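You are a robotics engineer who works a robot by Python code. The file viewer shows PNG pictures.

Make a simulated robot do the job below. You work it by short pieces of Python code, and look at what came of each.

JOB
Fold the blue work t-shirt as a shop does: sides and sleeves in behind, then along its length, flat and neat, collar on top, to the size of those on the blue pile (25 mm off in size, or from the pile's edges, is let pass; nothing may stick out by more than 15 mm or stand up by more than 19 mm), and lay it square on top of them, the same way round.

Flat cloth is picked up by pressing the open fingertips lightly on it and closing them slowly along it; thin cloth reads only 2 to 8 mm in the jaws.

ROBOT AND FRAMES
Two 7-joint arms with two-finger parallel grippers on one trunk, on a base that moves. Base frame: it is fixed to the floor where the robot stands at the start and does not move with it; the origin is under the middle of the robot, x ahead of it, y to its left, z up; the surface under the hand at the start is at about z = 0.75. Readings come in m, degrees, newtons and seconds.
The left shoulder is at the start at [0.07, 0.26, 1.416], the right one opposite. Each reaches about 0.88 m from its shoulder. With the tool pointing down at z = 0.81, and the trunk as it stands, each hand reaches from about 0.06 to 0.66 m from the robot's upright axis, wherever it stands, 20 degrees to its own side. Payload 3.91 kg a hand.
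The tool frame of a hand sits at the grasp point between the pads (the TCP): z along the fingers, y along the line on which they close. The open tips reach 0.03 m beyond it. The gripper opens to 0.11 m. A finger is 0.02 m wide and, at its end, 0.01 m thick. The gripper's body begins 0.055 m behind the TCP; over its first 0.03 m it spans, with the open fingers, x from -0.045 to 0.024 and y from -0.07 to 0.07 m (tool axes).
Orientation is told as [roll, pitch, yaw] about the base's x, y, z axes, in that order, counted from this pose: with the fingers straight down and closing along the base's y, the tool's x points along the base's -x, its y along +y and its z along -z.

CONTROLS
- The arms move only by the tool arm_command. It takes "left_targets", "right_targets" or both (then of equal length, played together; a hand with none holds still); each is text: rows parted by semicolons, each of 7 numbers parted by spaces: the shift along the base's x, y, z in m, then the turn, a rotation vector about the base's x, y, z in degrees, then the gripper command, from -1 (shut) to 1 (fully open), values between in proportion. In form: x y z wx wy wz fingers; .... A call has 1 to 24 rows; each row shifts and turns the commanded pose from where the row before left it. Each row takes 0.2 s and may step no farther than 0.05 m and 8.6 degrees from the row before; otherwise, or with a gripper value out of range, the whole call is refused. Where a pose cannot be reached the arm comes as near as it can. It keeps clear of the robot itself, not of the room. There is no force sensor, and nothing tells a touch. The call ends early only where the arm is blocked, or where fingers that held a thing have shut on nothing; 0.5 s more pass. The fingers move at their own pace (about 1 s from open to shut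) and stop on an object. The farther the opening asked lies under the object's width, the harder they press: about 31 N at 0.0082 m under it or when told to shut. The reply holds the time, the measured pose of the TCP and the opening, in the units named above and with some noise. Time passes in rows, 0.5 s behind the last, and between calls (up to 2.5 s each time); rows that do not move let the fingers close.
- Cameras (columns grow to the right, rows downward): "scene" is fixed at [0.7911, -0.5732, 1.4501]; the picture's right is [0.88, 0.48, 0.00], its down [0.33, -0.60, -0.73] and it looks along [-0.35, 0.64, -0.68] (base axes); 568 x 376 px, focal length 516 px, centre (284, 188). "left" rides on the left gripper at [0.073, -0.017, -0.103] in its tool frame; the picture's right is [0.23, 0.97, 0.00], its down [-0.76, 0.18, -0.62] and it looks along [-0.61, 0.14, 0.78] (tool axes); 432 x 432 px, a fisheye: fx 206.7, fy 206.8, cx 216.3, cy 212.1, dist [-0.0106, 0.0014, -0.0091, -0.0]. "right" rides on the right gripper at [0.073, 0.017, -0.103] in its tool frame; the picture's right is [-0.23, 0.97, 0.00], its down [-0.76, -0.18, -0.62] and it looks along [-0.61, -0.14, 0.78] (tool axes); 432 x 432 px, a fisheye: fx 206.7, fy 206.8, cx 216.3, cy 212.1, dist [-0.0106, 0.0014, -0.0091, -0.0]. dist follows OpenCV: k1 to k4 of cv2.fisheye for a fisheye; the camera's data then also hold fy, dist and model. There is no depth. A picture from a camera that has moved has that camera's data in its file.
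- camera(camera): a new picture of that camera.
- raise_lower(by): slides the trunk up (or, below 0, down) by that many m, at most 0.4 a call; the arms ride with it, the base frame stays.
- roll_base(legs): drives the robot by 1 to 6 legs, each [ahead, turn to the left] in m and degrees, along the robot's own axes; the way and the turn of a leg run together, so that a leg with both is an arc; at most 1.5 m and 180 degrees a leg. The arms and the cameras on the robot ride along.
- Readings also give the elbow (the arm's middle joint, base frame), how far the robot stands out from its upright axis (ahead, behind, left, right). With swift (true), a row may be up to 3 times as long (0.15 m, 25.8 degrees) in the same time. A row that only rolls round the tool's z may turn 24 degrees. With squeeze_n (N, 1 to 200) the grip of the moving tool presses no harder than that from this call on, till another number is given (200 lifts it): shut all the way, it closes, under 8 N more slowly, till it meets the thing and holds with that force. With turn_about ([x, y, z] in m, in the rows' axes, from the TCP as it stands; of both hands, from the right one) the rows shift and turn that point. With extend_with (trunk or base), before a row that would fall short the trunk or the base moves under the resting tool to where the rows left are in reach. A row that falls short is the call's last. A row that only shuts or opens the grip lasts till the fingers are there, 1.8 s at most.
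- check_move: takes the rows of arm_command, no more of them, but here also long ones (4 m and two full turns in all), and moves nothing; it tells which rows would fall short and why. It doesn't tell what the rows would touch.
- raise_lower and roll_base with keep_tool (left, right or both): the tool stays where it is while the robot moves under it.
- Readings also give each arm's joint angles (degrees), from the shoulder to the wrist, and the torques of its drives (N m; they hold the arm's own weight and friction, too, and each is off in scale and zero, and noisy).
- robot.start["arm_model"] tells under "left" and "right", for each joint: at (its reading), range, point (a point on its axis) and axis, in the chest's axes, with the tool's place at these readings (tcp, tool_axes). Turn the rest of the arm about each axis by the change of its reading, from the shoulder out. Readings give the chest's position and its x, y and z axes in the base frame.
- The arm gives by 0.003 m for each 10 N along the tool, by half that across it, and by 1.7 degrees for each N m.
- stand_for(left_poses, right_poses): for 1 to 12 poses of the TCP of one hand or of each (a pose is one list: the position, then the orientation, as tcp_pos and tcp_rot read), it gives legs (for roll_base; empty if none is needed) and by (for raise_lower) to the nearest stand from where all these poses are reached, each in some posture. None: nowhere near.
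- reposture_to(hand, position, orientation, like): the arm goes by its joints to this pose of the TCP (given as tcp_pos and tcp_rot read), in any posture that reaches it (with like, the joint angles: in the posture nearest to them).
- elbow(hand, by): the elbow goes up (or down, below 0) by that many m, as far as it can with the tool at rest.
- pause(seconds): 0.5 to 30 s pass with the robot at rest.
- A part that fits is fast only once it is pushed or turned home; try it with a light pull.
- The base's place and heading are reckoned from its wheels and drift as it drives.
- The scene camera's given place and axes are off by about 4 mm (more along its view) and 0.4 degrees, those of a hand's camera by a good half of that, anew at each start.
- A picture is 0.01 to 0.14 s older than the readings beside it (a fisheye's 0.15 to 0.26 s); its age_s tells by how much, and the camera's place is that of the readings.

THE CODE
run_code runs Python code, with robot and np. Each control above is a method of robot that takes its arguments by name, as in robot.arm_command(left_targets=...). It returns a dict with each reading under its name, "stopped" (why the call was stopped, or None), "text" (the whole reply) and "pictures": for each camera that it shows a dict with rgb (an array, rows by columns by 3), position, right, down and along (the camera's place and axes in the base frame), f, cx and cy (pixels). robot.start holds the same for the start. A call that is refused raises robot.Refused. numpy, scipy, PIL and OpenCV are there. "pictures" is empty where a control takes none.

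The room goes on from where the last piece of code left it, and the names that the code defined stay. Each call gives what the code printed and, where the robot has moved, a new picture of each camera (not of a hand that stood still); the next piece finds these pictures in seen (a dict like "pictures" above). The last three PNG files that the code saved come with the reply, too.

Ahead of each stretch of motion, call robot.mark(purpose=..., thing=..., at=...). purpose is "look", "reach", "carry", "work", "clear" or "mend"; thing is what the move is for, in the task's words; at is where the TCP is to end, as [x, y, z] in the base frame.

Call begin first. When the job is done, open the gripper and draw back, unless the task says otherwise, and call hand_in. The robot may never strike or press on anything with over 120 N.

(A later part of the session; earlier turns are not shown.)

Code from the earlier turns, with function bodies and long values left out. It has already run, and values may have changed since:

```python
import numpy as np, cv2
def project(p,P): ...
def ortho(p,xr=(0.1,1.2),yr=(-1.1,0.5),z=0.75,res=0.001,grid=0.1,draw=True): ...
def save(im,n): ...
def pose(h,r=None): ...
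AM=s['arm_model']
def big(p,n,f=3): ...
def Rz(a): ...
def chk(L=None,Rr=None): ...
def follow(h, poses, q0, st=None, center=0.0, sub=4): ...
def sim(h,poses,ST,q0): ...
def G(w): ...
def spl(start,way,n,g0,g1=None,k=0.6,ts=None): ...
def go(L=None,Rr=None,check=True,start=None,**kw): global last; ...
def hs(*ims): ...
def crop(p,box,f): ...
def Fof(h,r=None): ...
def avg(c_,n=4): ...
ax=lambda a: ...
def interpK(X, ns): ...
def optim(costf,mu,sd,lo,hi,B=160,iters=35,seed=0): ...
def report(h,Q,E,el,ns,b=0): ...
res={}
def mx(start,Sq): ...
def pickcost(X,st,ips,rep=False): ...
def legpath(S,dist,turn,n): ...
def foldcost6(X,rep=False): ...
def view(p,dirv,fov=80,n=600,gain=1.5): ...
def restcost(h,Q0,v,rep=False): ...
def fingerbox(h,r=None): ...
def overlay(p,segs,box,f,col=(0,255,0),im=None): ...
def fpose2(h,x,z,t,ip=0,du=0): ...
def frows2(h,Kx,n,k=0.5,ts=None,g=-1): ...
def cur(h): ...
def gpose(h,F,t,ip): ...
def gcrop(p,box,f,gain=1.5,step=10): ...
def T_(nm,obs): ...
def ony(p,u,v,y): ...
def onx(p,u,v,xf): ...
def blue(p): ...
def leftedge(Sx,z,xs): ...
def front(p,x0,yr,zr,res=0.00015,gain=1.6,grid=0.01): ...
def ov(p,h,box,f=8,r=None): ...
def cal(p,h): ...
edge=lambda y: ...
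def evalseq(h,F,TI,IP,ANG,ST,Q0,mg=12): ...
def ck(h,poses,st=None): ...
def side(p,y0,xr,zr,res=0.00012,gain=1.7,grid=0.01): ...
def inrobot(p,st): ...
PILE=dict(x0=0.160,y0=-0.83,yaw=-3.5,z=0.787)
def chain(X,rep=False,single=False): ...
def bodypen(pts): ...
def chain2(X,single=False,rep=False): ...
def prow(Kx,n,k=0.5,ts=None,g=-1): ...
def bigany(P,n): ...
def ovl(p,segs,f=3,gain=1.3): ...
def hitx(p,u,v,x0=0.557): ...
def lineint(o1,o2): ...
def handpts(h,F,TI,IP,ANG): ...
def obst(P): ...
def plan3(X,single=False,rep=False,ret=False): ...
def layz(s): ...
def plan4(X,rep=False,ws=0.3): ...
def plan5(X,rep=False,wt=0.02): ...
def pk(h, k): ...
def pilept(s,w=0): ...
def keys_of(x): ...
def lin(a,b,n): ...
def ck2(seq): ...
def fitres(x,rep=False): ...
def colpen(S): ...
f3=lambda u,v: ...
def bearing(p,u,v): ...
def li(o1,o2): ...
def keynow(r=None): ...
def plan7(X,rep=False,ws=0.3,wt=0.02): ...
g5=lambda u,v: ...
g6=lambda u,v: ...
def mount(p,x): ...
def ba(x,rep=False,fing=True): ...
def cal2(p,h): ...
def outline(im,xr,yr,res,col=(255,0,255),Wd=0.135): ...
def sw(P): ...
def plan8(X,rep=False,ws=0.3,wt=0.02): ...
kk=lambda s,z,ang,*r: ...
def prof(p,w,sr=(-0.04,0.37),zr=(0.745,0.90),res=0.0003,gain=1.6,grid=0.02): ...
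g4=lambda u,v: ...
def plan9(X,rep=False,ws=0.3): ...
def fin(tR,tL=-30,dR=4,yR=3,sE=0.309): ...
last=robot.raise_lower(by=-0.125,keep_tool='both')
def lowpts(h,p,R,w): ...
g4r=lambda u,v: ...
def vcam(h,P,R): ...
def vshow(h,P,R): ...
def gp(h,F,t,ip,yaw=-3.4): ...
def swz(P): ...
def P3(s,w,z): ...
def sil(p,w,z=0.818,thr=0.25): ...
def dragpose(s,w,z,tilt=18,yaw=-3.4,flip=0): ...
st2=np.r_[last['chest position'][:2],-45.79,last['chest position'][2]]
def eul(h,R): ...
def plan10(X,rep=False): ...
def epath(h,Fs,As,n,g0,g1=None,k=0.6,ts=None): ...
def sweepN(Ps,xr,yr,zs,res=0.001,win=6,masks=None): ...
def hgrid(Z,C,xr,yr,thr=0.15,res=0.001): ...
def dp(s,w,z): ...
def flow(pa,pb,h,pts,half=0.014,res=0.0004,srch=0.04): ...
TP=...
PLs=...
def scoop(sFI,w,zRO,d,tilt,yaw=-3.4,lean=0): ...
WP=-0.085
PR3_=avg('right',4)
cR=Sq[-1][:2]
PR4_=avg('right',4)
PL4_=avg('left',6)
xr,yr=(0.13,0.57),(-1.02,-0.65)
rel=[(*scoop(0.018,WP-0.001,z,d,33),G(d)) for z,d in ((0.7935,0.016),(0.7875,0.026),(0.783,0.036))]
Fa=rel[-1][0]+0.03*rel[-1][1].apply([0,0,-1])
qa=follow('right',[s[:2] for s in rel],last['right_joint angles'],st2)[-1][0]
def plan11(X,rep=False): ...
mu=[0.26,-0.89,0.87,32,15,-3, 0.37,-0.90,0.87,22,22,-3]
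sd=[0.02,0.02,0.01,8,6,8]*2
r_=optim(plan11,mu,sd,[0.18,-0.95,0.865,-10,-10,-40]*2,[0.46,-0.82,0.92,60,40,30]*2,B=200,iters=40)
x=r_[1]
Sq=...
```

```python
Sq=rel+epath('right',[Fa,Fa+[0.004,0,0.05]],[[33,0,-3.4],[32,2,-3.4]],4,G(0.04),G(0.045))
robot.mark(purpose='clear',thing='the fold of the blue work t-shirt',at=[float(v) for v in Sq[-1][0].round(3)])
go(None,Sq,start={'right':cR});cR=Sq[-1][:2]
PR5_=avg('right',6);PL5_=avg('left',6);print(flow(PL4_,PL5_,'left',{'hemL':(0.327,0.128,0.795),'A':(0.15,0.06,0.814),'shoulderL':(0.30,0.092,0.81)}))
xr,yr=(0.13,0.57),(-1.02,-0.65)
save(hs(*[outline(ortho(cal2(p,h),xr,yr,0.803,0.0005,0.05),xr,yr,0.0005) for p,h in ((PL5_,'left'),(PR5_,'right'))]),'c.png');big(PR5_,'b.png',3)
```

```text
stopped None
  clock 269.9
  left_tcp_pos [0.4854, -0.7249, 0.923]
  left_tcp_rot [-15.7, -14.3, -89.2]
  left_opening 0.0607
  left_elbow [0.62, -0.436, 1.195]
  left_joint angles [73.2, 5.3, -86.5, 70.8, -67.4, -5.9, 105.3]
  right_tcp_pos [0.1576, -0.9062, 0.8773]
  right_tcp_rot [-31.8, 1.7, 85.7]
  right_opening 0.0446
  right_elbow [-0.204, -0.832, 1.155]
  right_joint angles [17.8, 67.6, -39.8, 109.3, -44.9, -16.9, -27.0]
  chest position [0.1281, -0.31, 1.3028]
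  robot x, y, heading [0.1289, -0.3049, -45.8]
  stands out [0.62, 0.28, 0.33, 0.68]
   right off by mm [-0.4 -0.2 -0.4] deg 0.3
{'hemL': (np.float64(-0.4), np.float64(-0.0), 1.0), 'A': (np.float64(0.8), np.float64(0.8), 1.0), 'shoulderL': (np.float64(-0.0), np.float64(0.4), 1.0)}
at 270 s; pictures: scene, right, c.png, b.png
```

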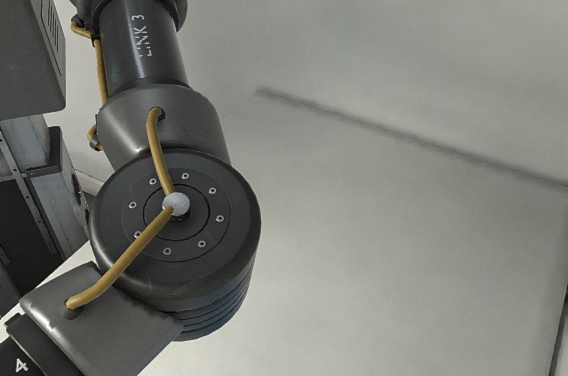

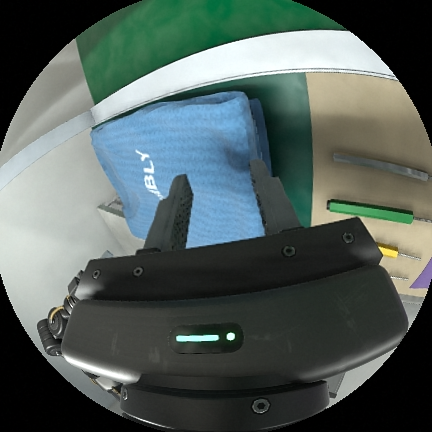

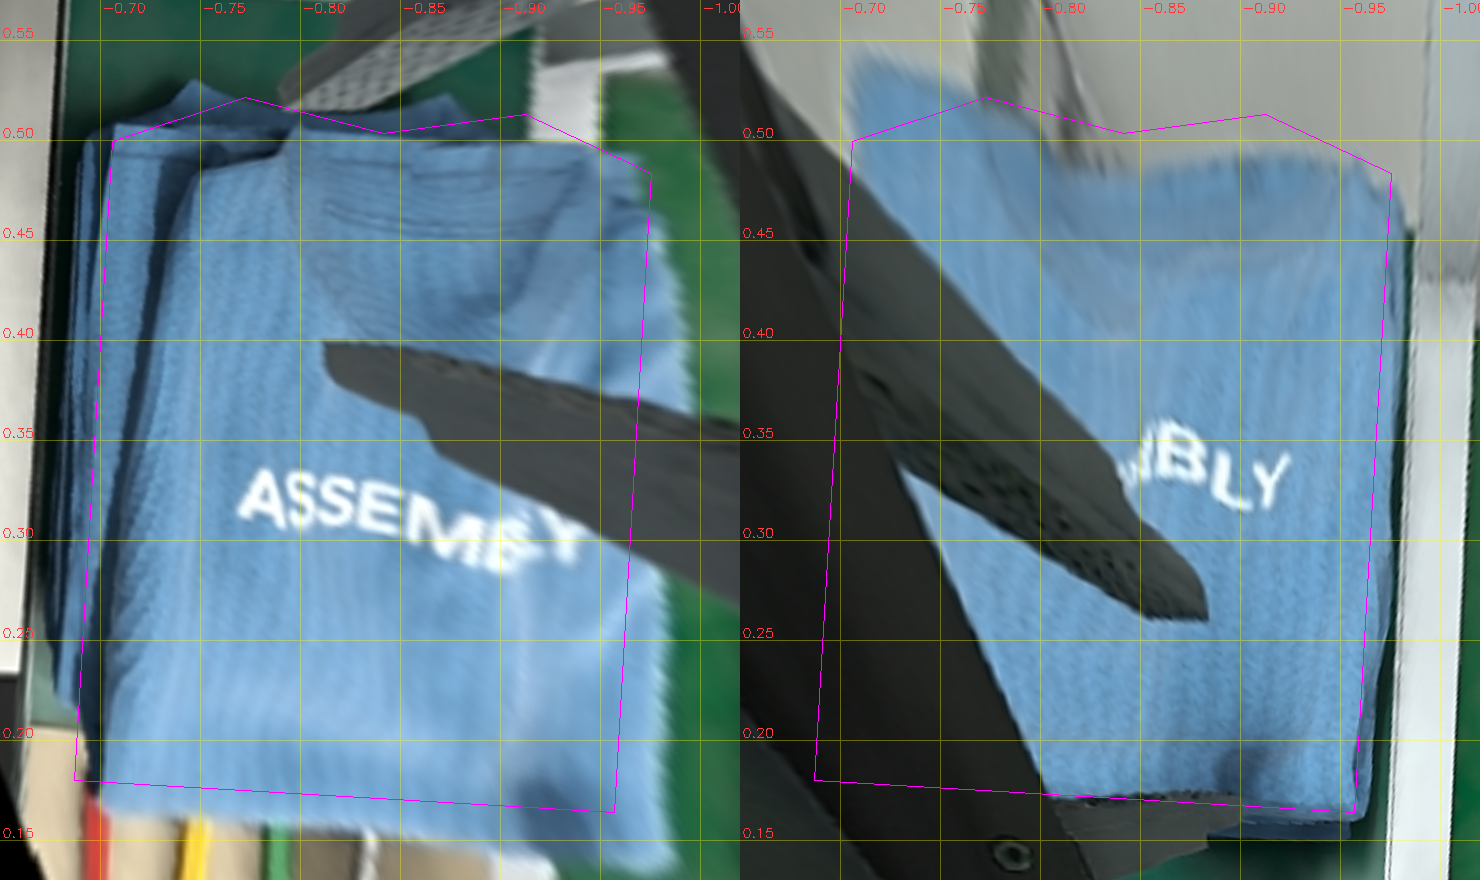

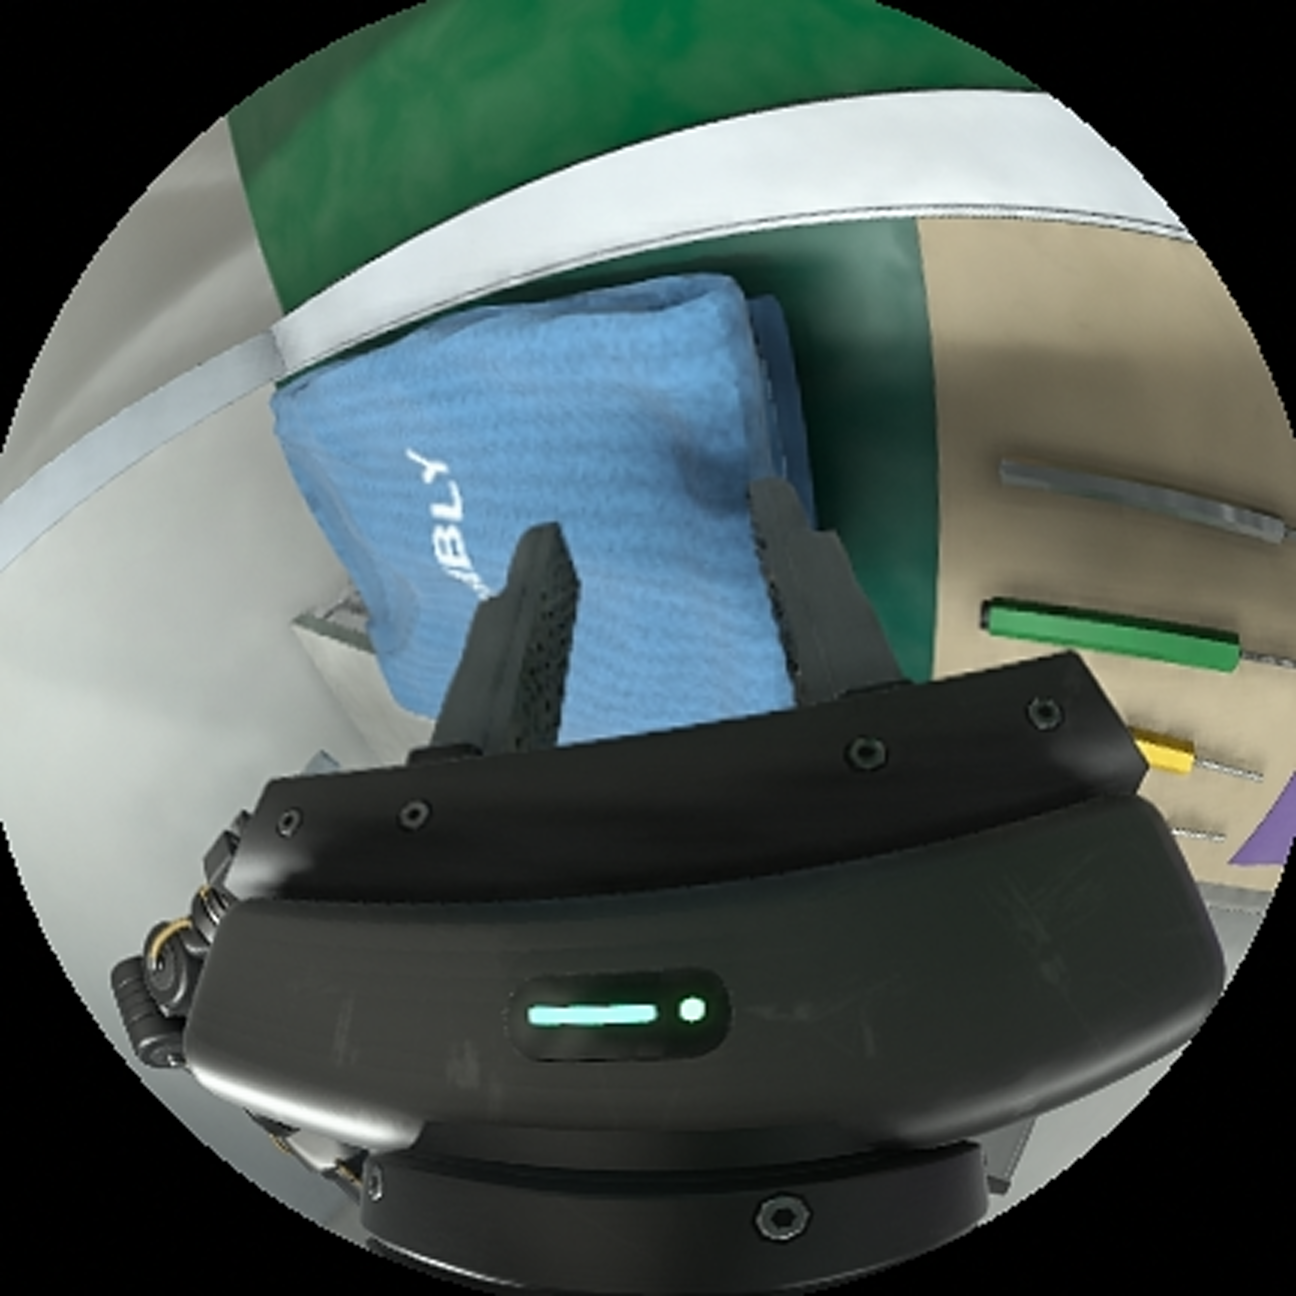

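```python
Fc=cR[0]+0.03*cR[1].apply([0,0,-1])
Sq=epath('right',[Fc,P3(0.016,0.0,0.855),P3(0.022,0.083,0.842)],[[32,2,-3.4],[28,0,-3.4],[23,0,-3.4]],8,G(0.047),k=0.7)
print(mx(cR,Sq));o=sim('right',[s[:2] for s in Sq]+[scoop(0.046,0.083,0.785,0.047,20),scoop(0.02,0.083,0.798,0.008,32)],st2,last['right_joint angles'])
if max(x[1] for x in o)<0.002 and min(x[0][4] for x in o)>-82:
    robot.mark(purpose='mend',thing='pinch the left end of the fold of the blue work t-shirt',at=[float(v) for v in scoop(0.046,0.083,0.785,0.047,20)[0].round(3)])
    go(None,Sq,start={'right':cR});cR=Sq[-1][:2]
    PR6_=avg('right',6);print(swz(cal2(PR6_,'right')['position']))
    xr,yr=(0.13,0.33),(-0.90,-0.65)
    save(outline(ortho(cal2(PR6_,'right'),xr,yr,0.803,0.00025,0.02),xr,yr,0.00025),'c.png');big(PR6_,'b.png',3)
```

```text
(np.float64(0.028), np.float64(1.5))
r [ 0.16 -0.89  0.88] -45 [ 18  67 -40 111 -46 -18 -25] err 0 margin 33 el [-0.2  -0.83  1.15] rel [ 0.14 -0.6  -0.15]
r [ 0.16 -0.87  0.88] -45 [ 18  67 -41 114 -47 -21 -23] err 0 margin 30 el [-0.2  -0.83  1.15] rel [ 0.14 -0.6  -0.15]
r [ 0.17 -0.85  0.88] -45 [ 18  66 -42 118 -50 -25 -19] err 0 margin 26 el [-0.2  -0.83  1.14] rel [ 0.15 -0.6  -0.16]
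r [ 0.17 -0.82  0.88] -45 [ 19  64 -43 122 -53 -29 -14] err 0 margin 22 el [-0.19 -0.83  1.14] rel [ 0.15 -0.59 -0.17]
r [ 0.18 -0.79  0.88] -45 [ 21  61 -45 126 -58 -34  -8] err 0 margin 18 el [-0.18 -0.83  1.12] rel [ 0.16 -0.58 -0.18]
r [ 0.18 -0.77  0.88] -45 [ 22  59 -47 129 -62 -39  -3] err 0 margin 15 el [-0.16 -0.83  1.11] rel [ 0.17 -0.57 -0.19]
r [ 0.19 -0.75  0.87] -45 [ 23  56 -50 130 -66 -42   2] err 0 margin 14 el [-0.15 -0.83  1.1 ] rel [ 0.18 -0.56 -0.2 ]
r [ 0.19 -0.74  0.87] -45 [ 24  54 -51 131 -69 -44   5] err 0 margin 13 el [-0.14 -0.83  1.09] rel [ 0.19 -0.55 -0.21]
r [ 0.19 -0.74  0.82] -45 [ 21  51 -52 123 -64 -46  -4] err 0 margin 20 el [-0.13 -0.81  1.07] rel [ 0.18 -0.54 -0.23]
r [ 0.18 -0.74  0.83] -45 [  4  58 -45 125 -34 -40 -30] err 0 margin 19 el [-0.21 -0.78  1.08] rel [ 0.11 -0.57 -0.22]
stopped None
  clock 271.9
  left_tcp_pos [0.4852, -0.7249, 0.9231]
  left_tcp_rot [-15.7, -14.3, -89.2]
  left_opening 0.0607
  left_elbow [0.62, -0.436, 1.195]
  left_joint angles [73.2, 5.3, -86.5, 70.8, -67.4, -5.9, 105.3]
  right_tcp_pos [0.186, -0.74, 0.8688]
  right_tcp_rot [-23.0, 0.0, 86.4]
  right_opening 0.0475
  right_elbow [-0.139, -0.829, 1.091]
  right_joint angles [24.0, 54.3, -51.2, 131.2, -68.3, -43.9, 4.9]
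  chest position [0.1279, -0.31, 1.3028]
  robot x, y, heading [0.1289, -0.3049, -45.8]
  stands out [0.62, 0.28, 0.33, 0.63]
   right off by mm [-1.2 -0.2 -0.8] deg 0.2
[-0.0453      0.0097      0.95668427]
at 272 s; pictures: scene, right, c.png, b.png
```

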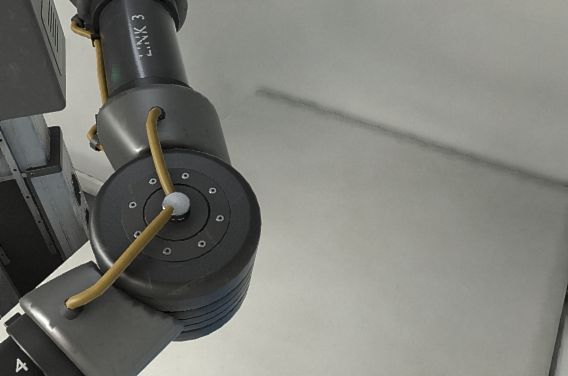

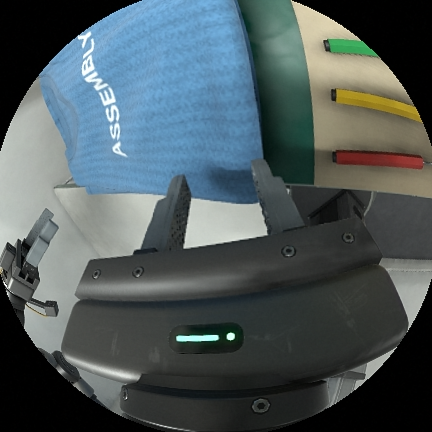

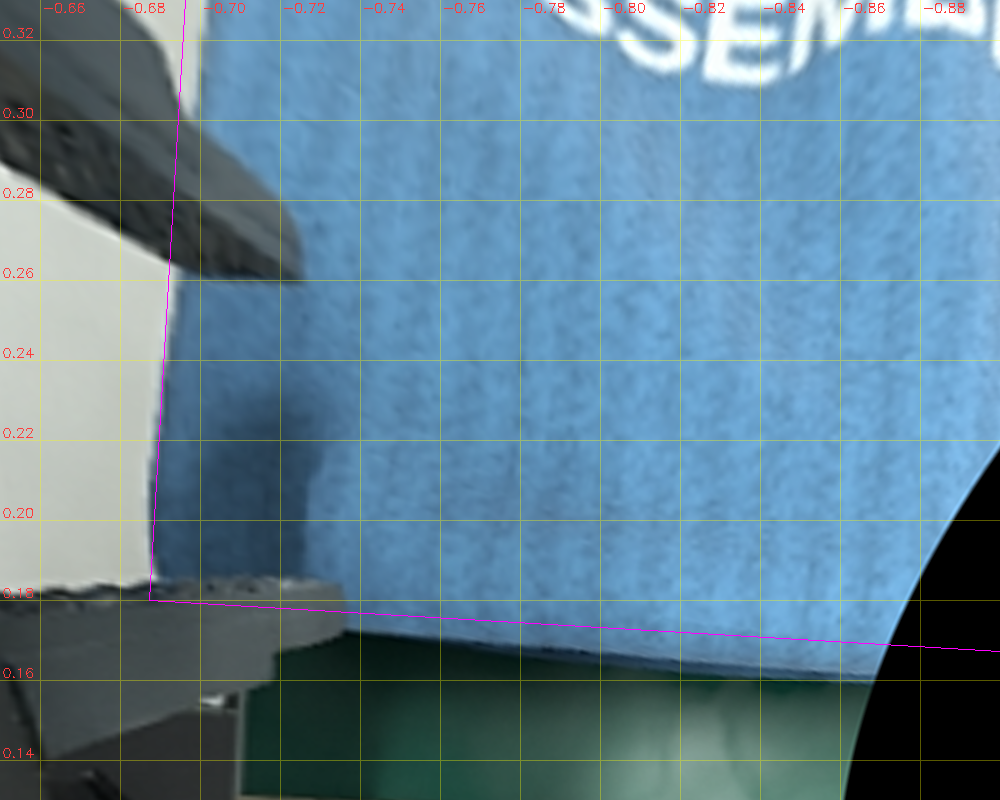

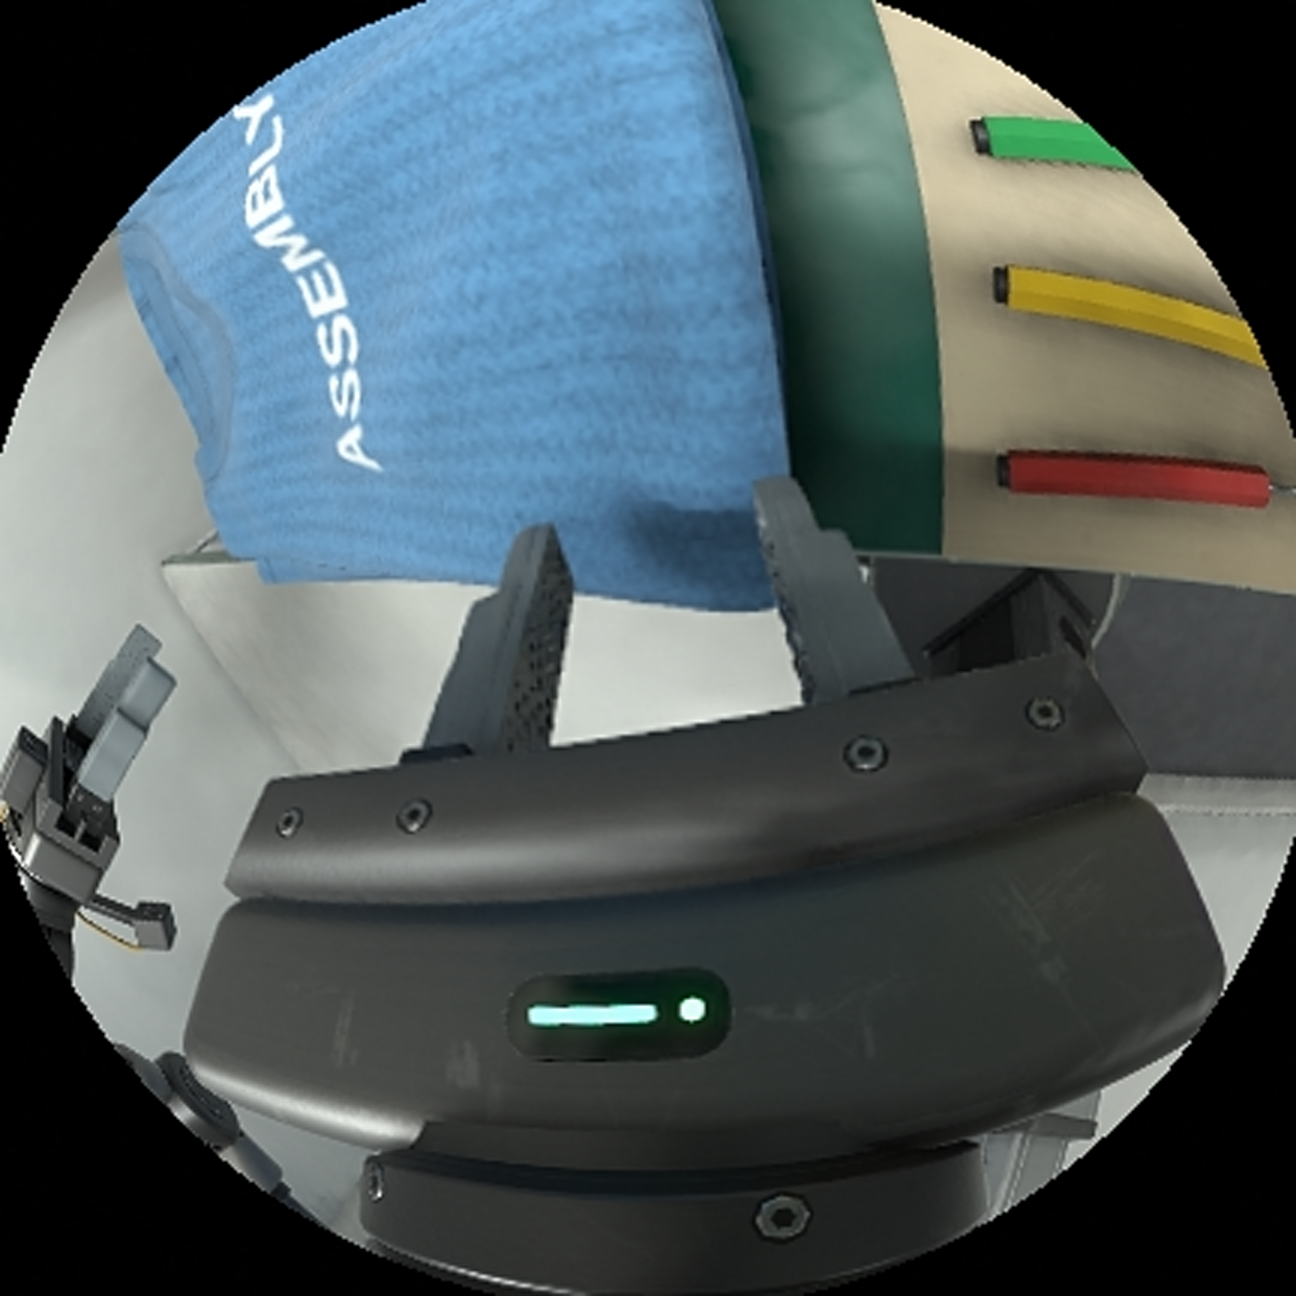

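```python
Fa=cR[0]+0.03*cR[1].apply([0,0,-1]);qa=np.array(last['right_joint angles'])
def plan12(X,rep=False):
    B=len(X);o=np.ones(B);ST=np.tile(st2,(B,1))
    F=np.array([np.tile(Fa,(B,1)),X[:,0:3],X[:,6:9],np.tile(P3(0.28,-0.105,0.86),(B,1)),np.tile(P3(0.283,-0.105,0.802),(B,1))])
    A=np.array([np.tile([23,0,-3.4],(B,1)),X[:,3:6],X[:,9:12],np.tile([6,20,-3.4],(B,1)),np.tile([3,20,-3.4],(B,1))]);ns=[6,6,6,3]
    Fi,Ai=interpK(F,ns),interpK(A,ns)
    c,Q,E,el=evalseq('right',Fi,Ai[...,0],Ai[...,1],Ai[...,2],np.array([ST]*len(Fi)),np.tile(qa,(B,1)),mg=10)
    dpost=np.hypot(np.maximum(0,np.abs(el[...,0]+0.015)-0.018),el[...,1]+0.967).min(0);sing=np.maximum(0,np.abs(Q[...,5])-74).max(0)
    tot=c+0.3*sing**2+(400*np.maximum(0,0.14-dpost))**2+150*np.linalg.norm(np.diff(F,axis=0),axis=2).sum(0)+0.004*(np.diff(A,axis=0)**2).sum((0,2))+300*(np.diff(F[:4],axis=0)**2).sum((0,2))
    if rep: print(X[0].round(3),'cost',c.round(1),'elbow to post',dpost.round(3),'max j6',np.abs(Q[...,5]).max().round());report('right',Q,E,el,ns)
    return tot
mu=[0.28,-0.82,0.865,35,8,-3, 0.37,-0.89,0.865,25,18,-3];sd=[0.02,0.02,0.005,8,6,8]*2
r_=optim(plan12,mu,sd,[0.18,-0.95,0.862,-10,-10,-40]*2,[0.46,-0.74,0.90,60,40,30]*2,B=200,iters=40);plan12(r_[1][None],True)
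x=r_[1];Fs=np.array([Fa,x[0:3],x[6:9],P3(0.28,-0.105,0.858)]);As=np.array([[23,0,-3.4],x[3:6],x[9:12],[6,20,-3.4]])
ts=np.r_[0,np.cumsum(np.linalg.norm(np.diff(Fs,axis=0),axis=1)+0.002*np.linalg.norm(np.diff(As,axis=0),axis=1))]
Rq=epath('right',Fs,As,16,G(0.047),G(0.04),ts=ts,k=0.6)
cL=pose('left');Lq=epath('left',[Fof('left'),P3(0.295,0.085,0.862)],[eul('left',cL[1]),[-8,20,-3.4]],16,G(0.06),G(0.04))
print(mx(cR,Rq));o=sim('right',[s[:2] for s in Rq],st2,last['right_joint angles']);o=sim('left',[Lq[-1][:2],gp('left',P3(0.295,0.078,0.80),-8,20),gp('left',P3(0.32,0.10,0.815),-15,20)],st2,last['left_joint angles'])
print(chk([s[:2] for s in Lq]+[gp('left',P3(0.295,0.078,0.80),-8,20),gp('left',P3(0.32,0.10,0.815),-15,20)],[s[:2] for s in Rq]+[gp('right',P3(0.285,-0.108,0.80),3,20),gp('right',P3(0.312,-0.09,0.815),3,20)])['text'][:300])
```

```text
[ 0.312 -0.835  0.862 34.487 17.251  0.525  0.41  -0.914  0.862 28.178 30.642 -5.153] cost [7.8] elbow to post [0.149] max j6 74.0
   r 0 [ 24  54 -51 131 -69 -44   5] m 12 e 0 el [-0.14 -0.83  1.09]
   r 1 [ 24  45 -45 118 -48 -55 -23] m 12 e 0 el [-0.1  -0.82  1.05]
   r 2 [ 40  29 -54  95 -43 -72 -28] m 25 e 0 el [ 0.04 -0.82  1.05]
   r 3 [ 52  10 -34  55 -75 -73 -35] m 8 e 0 el [ 0.17 -0.8   1.09]
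   r 4 [ 53   9 -45  46 -57 -66 -47] m 9 e 0 el [ 0.18 -0.79  1.09]
(np.float64(0.031), np.float64(7.0))
r [ 0.19 -0.75  0.87] -45 [ 24  54 -50 131 -66 -44   2] err 0 margin 13 el [-0.14 -0.83  1.09] rel [ 0.18 -0.55 -0.21]
r [ 0.21 -0.75  0.87] -45 [ 23  54 -49 130 -63 -46  -2] err 0 margin 14 el [-0.14 -0.83  1.09] rel [ 0.18 -0.55 -0.21]
r [ 0.22 -0.77  0.88] -45 [ 22  53 -48 128 -60 -47  -6] err 0 margin 16 el [-0.14 -0.82  1.08] rel [ 0.18 -0.55 -0.22]
r [ 0.23 -0.78  0.88] -45 [ 22  52 -46 127 -57 -48 -11] err 0 margin 17 el [-0.14 -0.82  1.08] rel [ 0.18 -0.55 -0.22]
r [ 0.25 -0.79  0.88] -45 [ 22  50 -45 125 -53 -50 -15] err 0 margin 19 el [-0.13 -0.82  1.07] rel [ 0.19 -0.54 -0.23]
r [ 0.27 -0.81  0.88] -45 [ 22  48 -45 122 -51 -52 -19] err 0 margin 22 el [-0.12 -0.82  1.06] rel [ 0.19 -0.53 -0.24]
r [ 0.29 -0.82  0.89] -45 [ 24  45 -45 119 -48 -55 -23] err 0 margin 25 el [-0.1  -0.81  1.05] rel [ 0.2  -0.51 -0.25]
r [ 0.32 -0.84  0.89] -45 [ 26  42 -45 115 -46 -59 -26] err 0 margin 29 el [-0.07 -0.81  1.04] rel [ 0.22 -0.5  -0.26]
r [ 0.34 -0.86  0.88] -45 [ 29  38 -47 110 -42 -65 -29] err 0 margin 34 el [-0.04 -0.81  1.04] rel [ 0.24 -0.47 -0.26]
r [ 0.37 -0.87  0.88] -45 [ 32  34 -50 104 -39 -70 -32] err 0 margin 40 el [-0.01 -0.81  1.04] rel [ 0.26 -0.45 -0.27]
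r [ 0.39 -0.89  0.88] -45 [ 36  30 -51  99 -38 -72 -33] err 0 margin 43 el [ 0.02 -0.81  1.04] rel [ 0.28 -0.43 -0.26]
r [ 0.4  -0.9   0.88] -45 [ 37  27 -49  93 -41 -73 -34] err 0 margin 42 el [ 0.04 -0.81  1.04] rel [ 0.3  -0.41 -0.26]
r [ 0.42 -0.91  0.89] -45 [ 38  21 -41  86 -52 -74 -36] err 0 margin 32 el [ 0.07 -0.8   1.04] rel [ 0.31 -0.38 -0.27]
r [ 0.43 -0.92  0.89] -45 [ 41  15 -33  77 -62 -77 -39] err 0 margin 22 el [ 0.11 -0.79  1.04] rel [ 0.33 -0.34 -0.26]
r [ 0.44 -0.93  0.89] -45 [ 45  11 -28  66 -68 -79 -42] err 0 margin 16 el [ 0.15 -0.79  1.06] rel [ 0.35 -0.32 -0.24]
r [ 0.44 -0.93  0.89] -45 [ 49   9 -27  57 -70 -79 -44] err 0 margin 14 el [ 0.17 -0.79  1.08] rel [ 0.37 -0.3  -0.23]
l [ 0.48 -0.74  0.89] -45 [ 70   3 -90  71 -60 -16 104] err 0 margin 24 el [ 0.6  -0.44  1.17] rel [ 0.43  0.25 -0.13]
l [ 0.48 -0.75  0.83] -45 [ 65   0 -94  60 -52 -14  95] err 0 margin 23 el [ 0.58 -0.45  1.14] rel [ 0.41  0.23 -0.16]
l [ 0.51 -0.73  0.84] -45 [ 66   6 -91  62 -54  -6  94] err 0 margin 29 el [ 0.61 -0.42  1.15] rel [ 0.42  0.27 -0.15]
every row is in reach
at 272 s; pictures: scene
```

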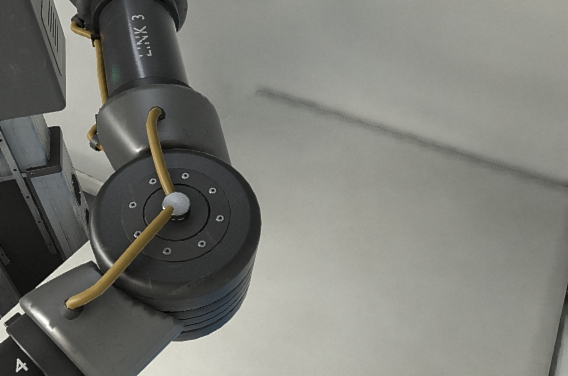

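```python
robot.mark(purpose='mend',thing='the shoulders of the blue work t-shirt, to cover the hem',at=[float(v) for v in gp('right',P3(0.285,-0.108,0.80),3,20)[0].round(3)])
go(Lq,Rq,start={'right':cR});cR=Rq[-1][:2];cL=Lq[-1][:2]
PR7_=avg('right',6);PL7_=avg('left',6);L7,R7=cal2(PL7_,'left'),cal2(PR7_,'right');print(swz(L7['position']),swz(R7['position']))
def osw(p,sr,wr,z,res=0.00025,grid=0.02,gain=1.25):
    ss=np.arange(sr[1],sr[0],-res);ws=np.arange(wr[1],wr[0],-res);W_,S_=np.meshgrid(ws,ss)
    XY=pilept(0)+S_[...,None]*ax(PILE['yaw'])+W_[...,None]*ax(PILE['yaw']+90);u,v=project(p,np.concatenate([XY,np.full(S_.shape+(1,),z)],-1))
    im=cv2.remap(p['rgb'],u.astype(np.float32),v.astype(np.float32),cv2.INTER_CUBIC);im=(255*(im/255.)**(1/gain)).astype(np.uint8);ov_=im.copy()
    for s in np.arange(np.ceil(sr[0]/grid)*grid,sr[1],grid): r=int((sr[1]-s)/res);cv2.line(ov_,(0,r),(im.shape[1],r),(255,255,0),1)
    for w in np.arange(np.ceil(wr[0]/grid)*grid,wr[1],grid): c=int((wr[1]-w)/res);cv2.line(ov_,(c,0),(c,im.shape[0]),(255,255,0),1)
    im=cv2.addWeighted(im,0.82,ov_,0.18,0)
    for s in np.arange(np.ceil(sr[0]/grid)*grid,sr[1],grid): cv2.putText(im,f'{s*1e3:.0f}',(2,int((sr[1]-s)/res)-2),0,0.4,(255,0,0),1)
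    for w in np.arange(np.ceil(wr[0]/grid)*grid,wr[1],grid): cv2.putText(im,f'{w*1e3:.0f}',(int((wr[1]-w)/res)+2,12),0,0.4,(255,0,0),1)
    return im
save(hs(osw(L7,(0.16,0.37),(-0.02,0.17),0.805),osw(R7,(0.16,0.37),(-0.17,0.02),0.805)),'c.png')
save(gcrop(PL7_,(100,30,340,250),5,1.4),'a.png');save(gcrop(PR7_,(130,90,340,260),6,1.2),'b.png')
```

```text
stopped None
  clock 275.8
  left_tcp_pos [0.4758, -0.744, 0.8896]
  left_tcp_rot [-8.3, -19.9, -90.6]
  left_opening 0.0396
  left_elbow [0.605, -0.441, 1.173]
  left_joint angles [70.0, 3.2, -89.8, 70.9, -59.9, -16.6, 103.3]
  right_tcp_pos [0.4421, -0.9329, 0.8854]
  right_tcp_rot [-6.2, 19.8, 84.4]
  right_opening 0.0413
  right_elbow [0.171, -0.788, 1.077]
  right_joint angles [49.0, 8.6, -27.0, 57.1, -70.6, -79.2, -43.8]
  chest position [0.1279, -0.3099, 1.3028]
  robot x, y, heading [0.1289, -0.3049, -45.8]
  stands out [0.7, 0.28, 0.32, 0.38]
   left off by mm [-0.2  0.6 -0.3] deg 0.2
   right off by mm [-0.8  0.1 -0.6] deg 0.2
[0.2928    0.2005    0.9617019] [ 0.2485     -0.1285      1.00399259]
at 276 s; pictures: scene, right, left, c.png, a.png, b.png
```

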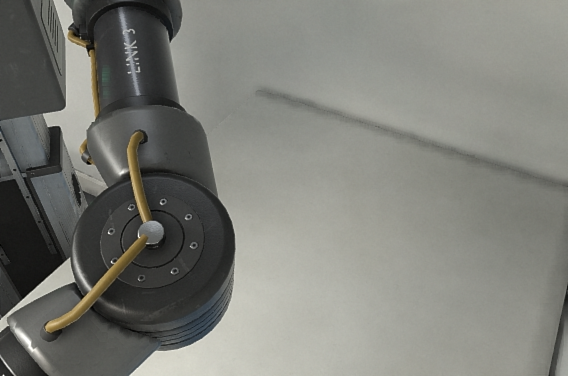

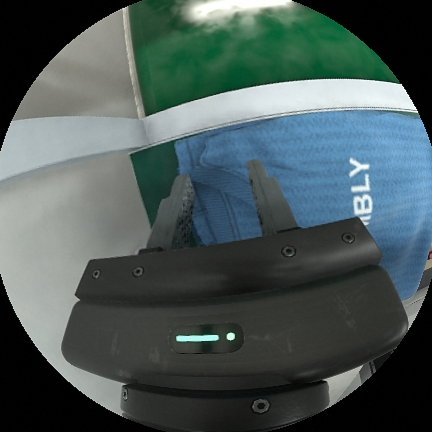

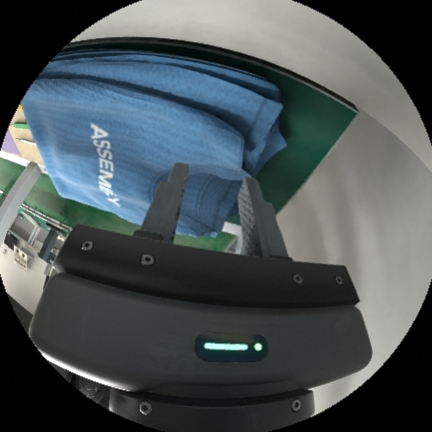

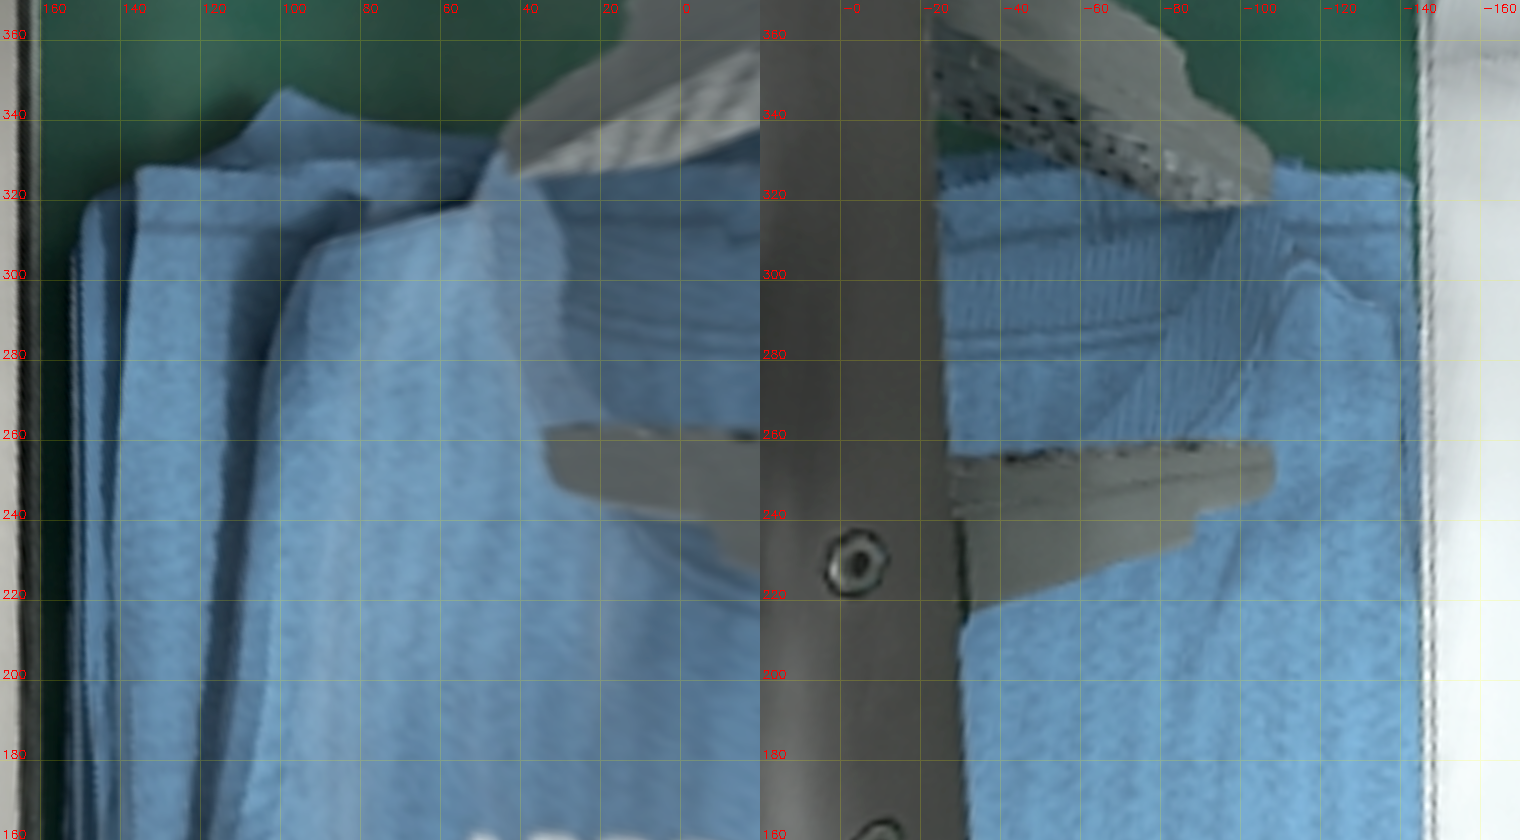

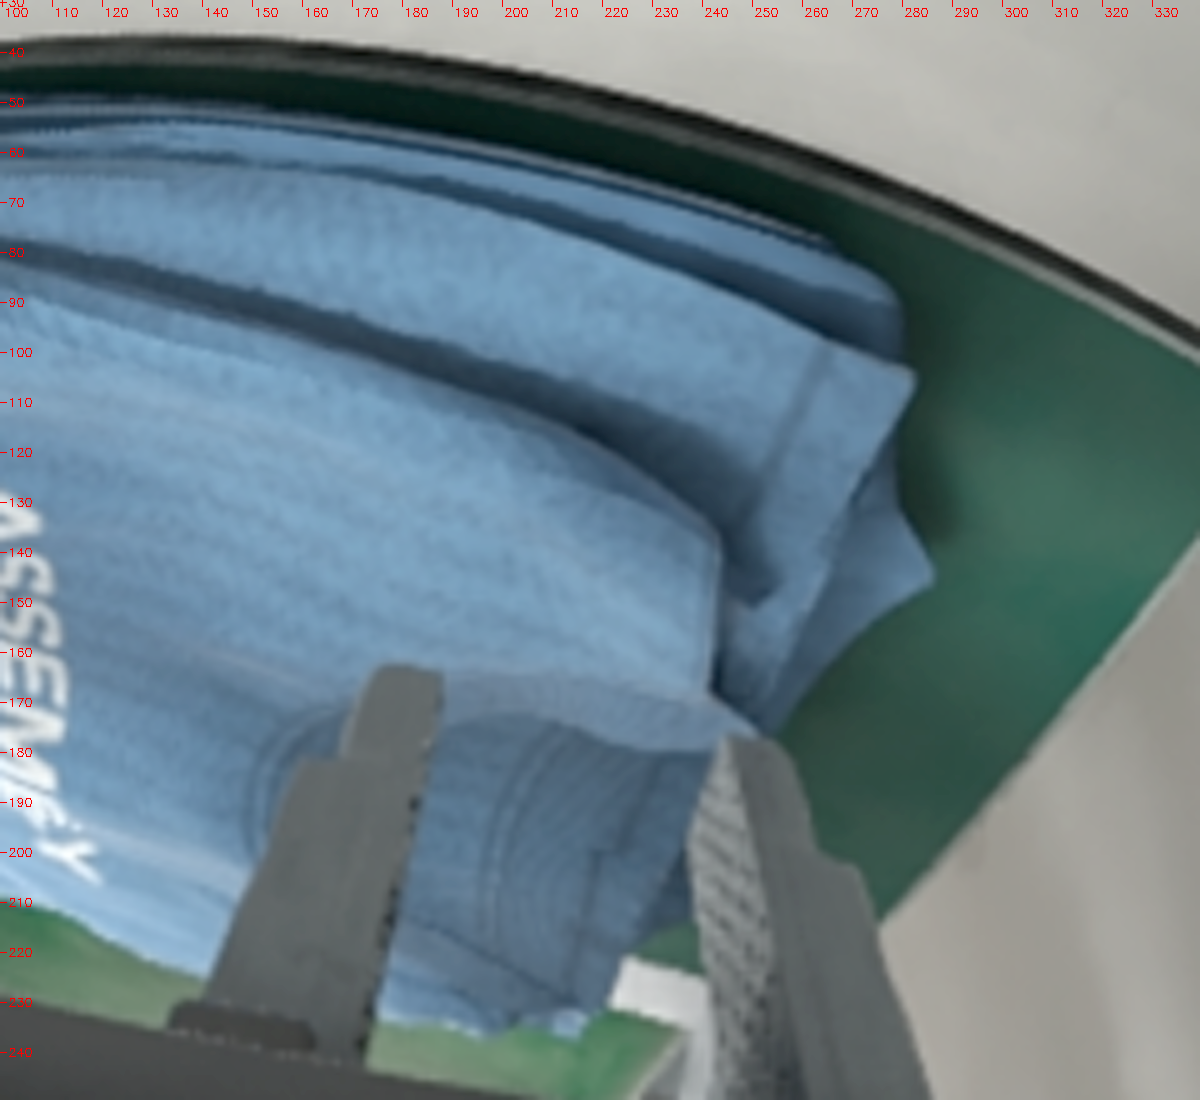

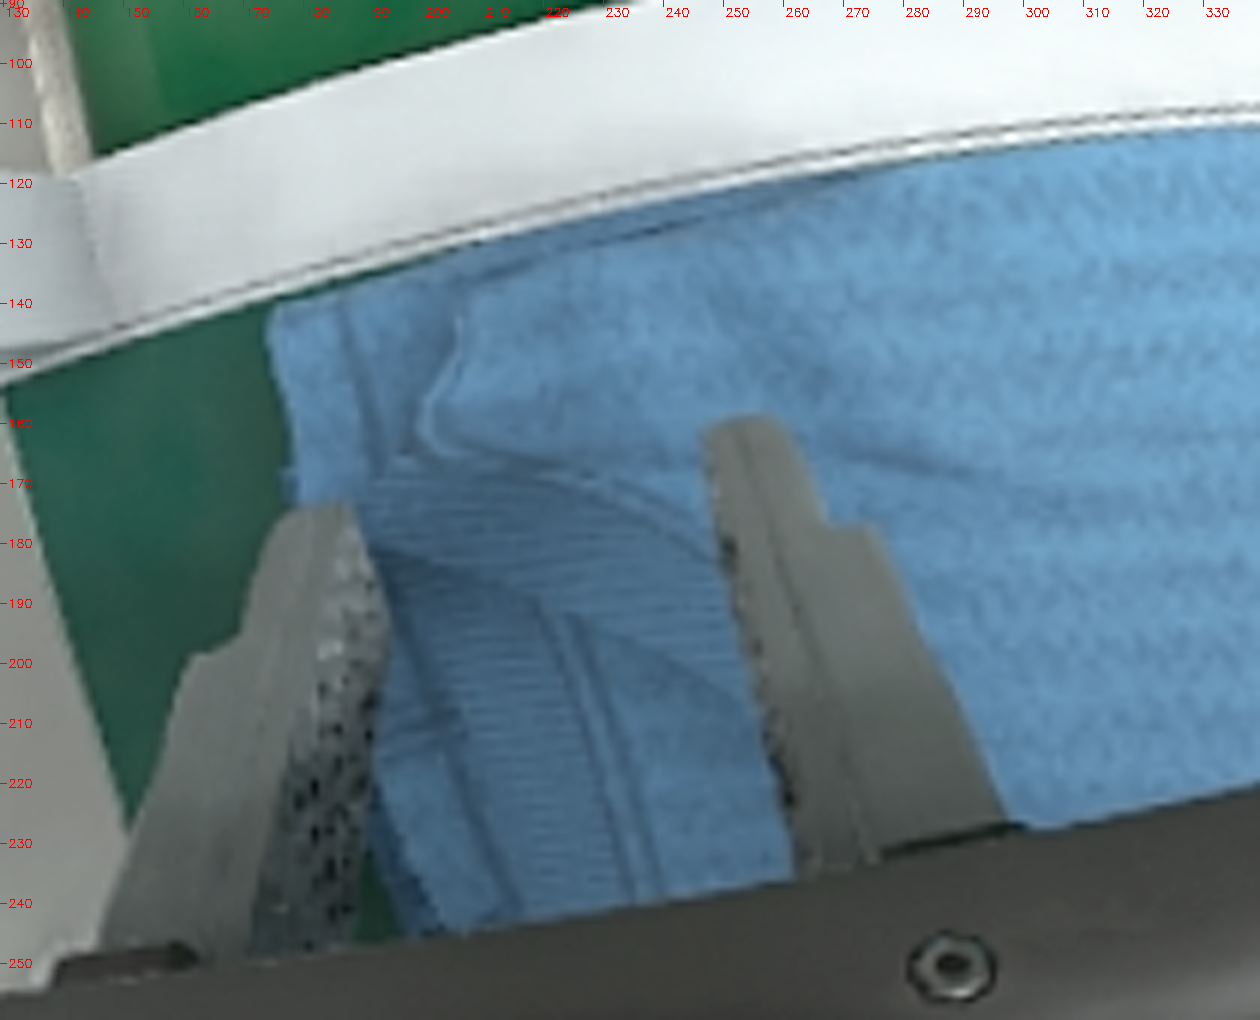

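```python
def shp(h,sRI,w,zR,d,tilt,lean=20,yaw=-3.4):
    # sRI, zR: inner edge of the rear fingertip (its middle)
    t=np.radians(tilt);return gp(h,P3(sRI+d/2*np.cos(t),w,zR+d/2*np.sin(t)*np.cos(np.radians(lean))),tilt,lean,yaw)
aL=shp('left',0.283,0.077,0.8055,0.040,-3);aR=shp('right',0.270,-0.121,0.8055,0.041,2)
Lq=spl(cL,[(aL[0]+[0,0,0.025],aL[1]),aL],7,G(0.04),k=0.9);Rq=spl(cR,[(aR[0]+[0,0,0.025],aR[1]),aR],7,G(0.041),k=0.9)
o=sim('right',[s[:2] for s in Rq][1::2]+[aR,shp('right',0.309,-0.113,0.817,0.005,6)],st2,last['right_joint angles'])
r_h=last
go(Lq,Rq,start={'right':cR,'left':cL});cR=Rq[-1][:2];cL=Lq[-1][:2]
PR8_=avg('right',6);PL8_=avg('left',6)
save(gcrop(PL8_,(140,60,310,220),7,1.4),'a.png');save(gcrop(PR8_,(140,100,300,240),7,1.2),'b.png')
```

```text
r [ 0.45 -0.94  0.88] -45 [ 52   8 -31  51 -65 -76 -48] err 0 margin 19 el [ 0.18 -0.79  1.09] rel [ 0.38 -0.3  -0.21]
r [ 0.45 -0.95  0.86] -45 [ 54   8 -37  44 -56 -71 -54] err 0 margin 28 el [ 0.19 -0.79  1.1 ] rel [ 0.39 -0.29 -0.2 ]
r [ 0.45 -0.95  0.84] -45 [ 54   7 -40  41 -52 -68 -57] err 0 margin 30 el [ 0.19 -0.79  1.1 ] rel [ 0.39 -0.29 -0.21]
r [ 0.45 -0.95  0.83] -45 [ 54   7 -41  41 -50 -67 -57] err 0 margin 30 el [ 0.19 -0.79  1.1 ] rel [ 0.39 -0.29 -0.21]
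r [ 0.47 -0.94  0.85] -45 [ 53   7 -41  43 -50 -66 -56] err 0 margin 30 el [ 0.19 -0.79  1.1 ] rel [ 0.39 -0.29 -0.21]
stopped None
  clock 277.6
  left_tcp_pos [0.4813, -0.7531, 0.8328]
  left_tcp_rot [-3.2, -19.8, -92.5]
  left_opening 0.0396
  left_elbow [0.578, -0.452, 1.151]
  left_joint angles [66.8, -0.9, -95.7, 61.4, -52.8, -18.3, 97.1]
  right_tcp_pos [0.4538, -0.9496, 0.8335]
  right_tcp_rot [-1.8, 20.0, 85.8]
  right_opening 0.0413
  right_elbow [0.194, -0.788, 1.098]
  right_joint angles [53.7, 7.1, -41.2, 40.1, -50.5, -67.5, -57.0]
  chest position [0.1282, -0.3099, 1.3026]
  robot x, y, heading [0.1289, -0.3049, -45.8]
  stands out [0.73, 0.28, 0.32, 0.37]
   left off by mm [ 0.2 -0.2  0.1] deg 0.3
   right off by mm [-0.6  0.1 -0.8] deg 0.4
at 278 s; pictures: scene, right, left, a.png, b.png
```

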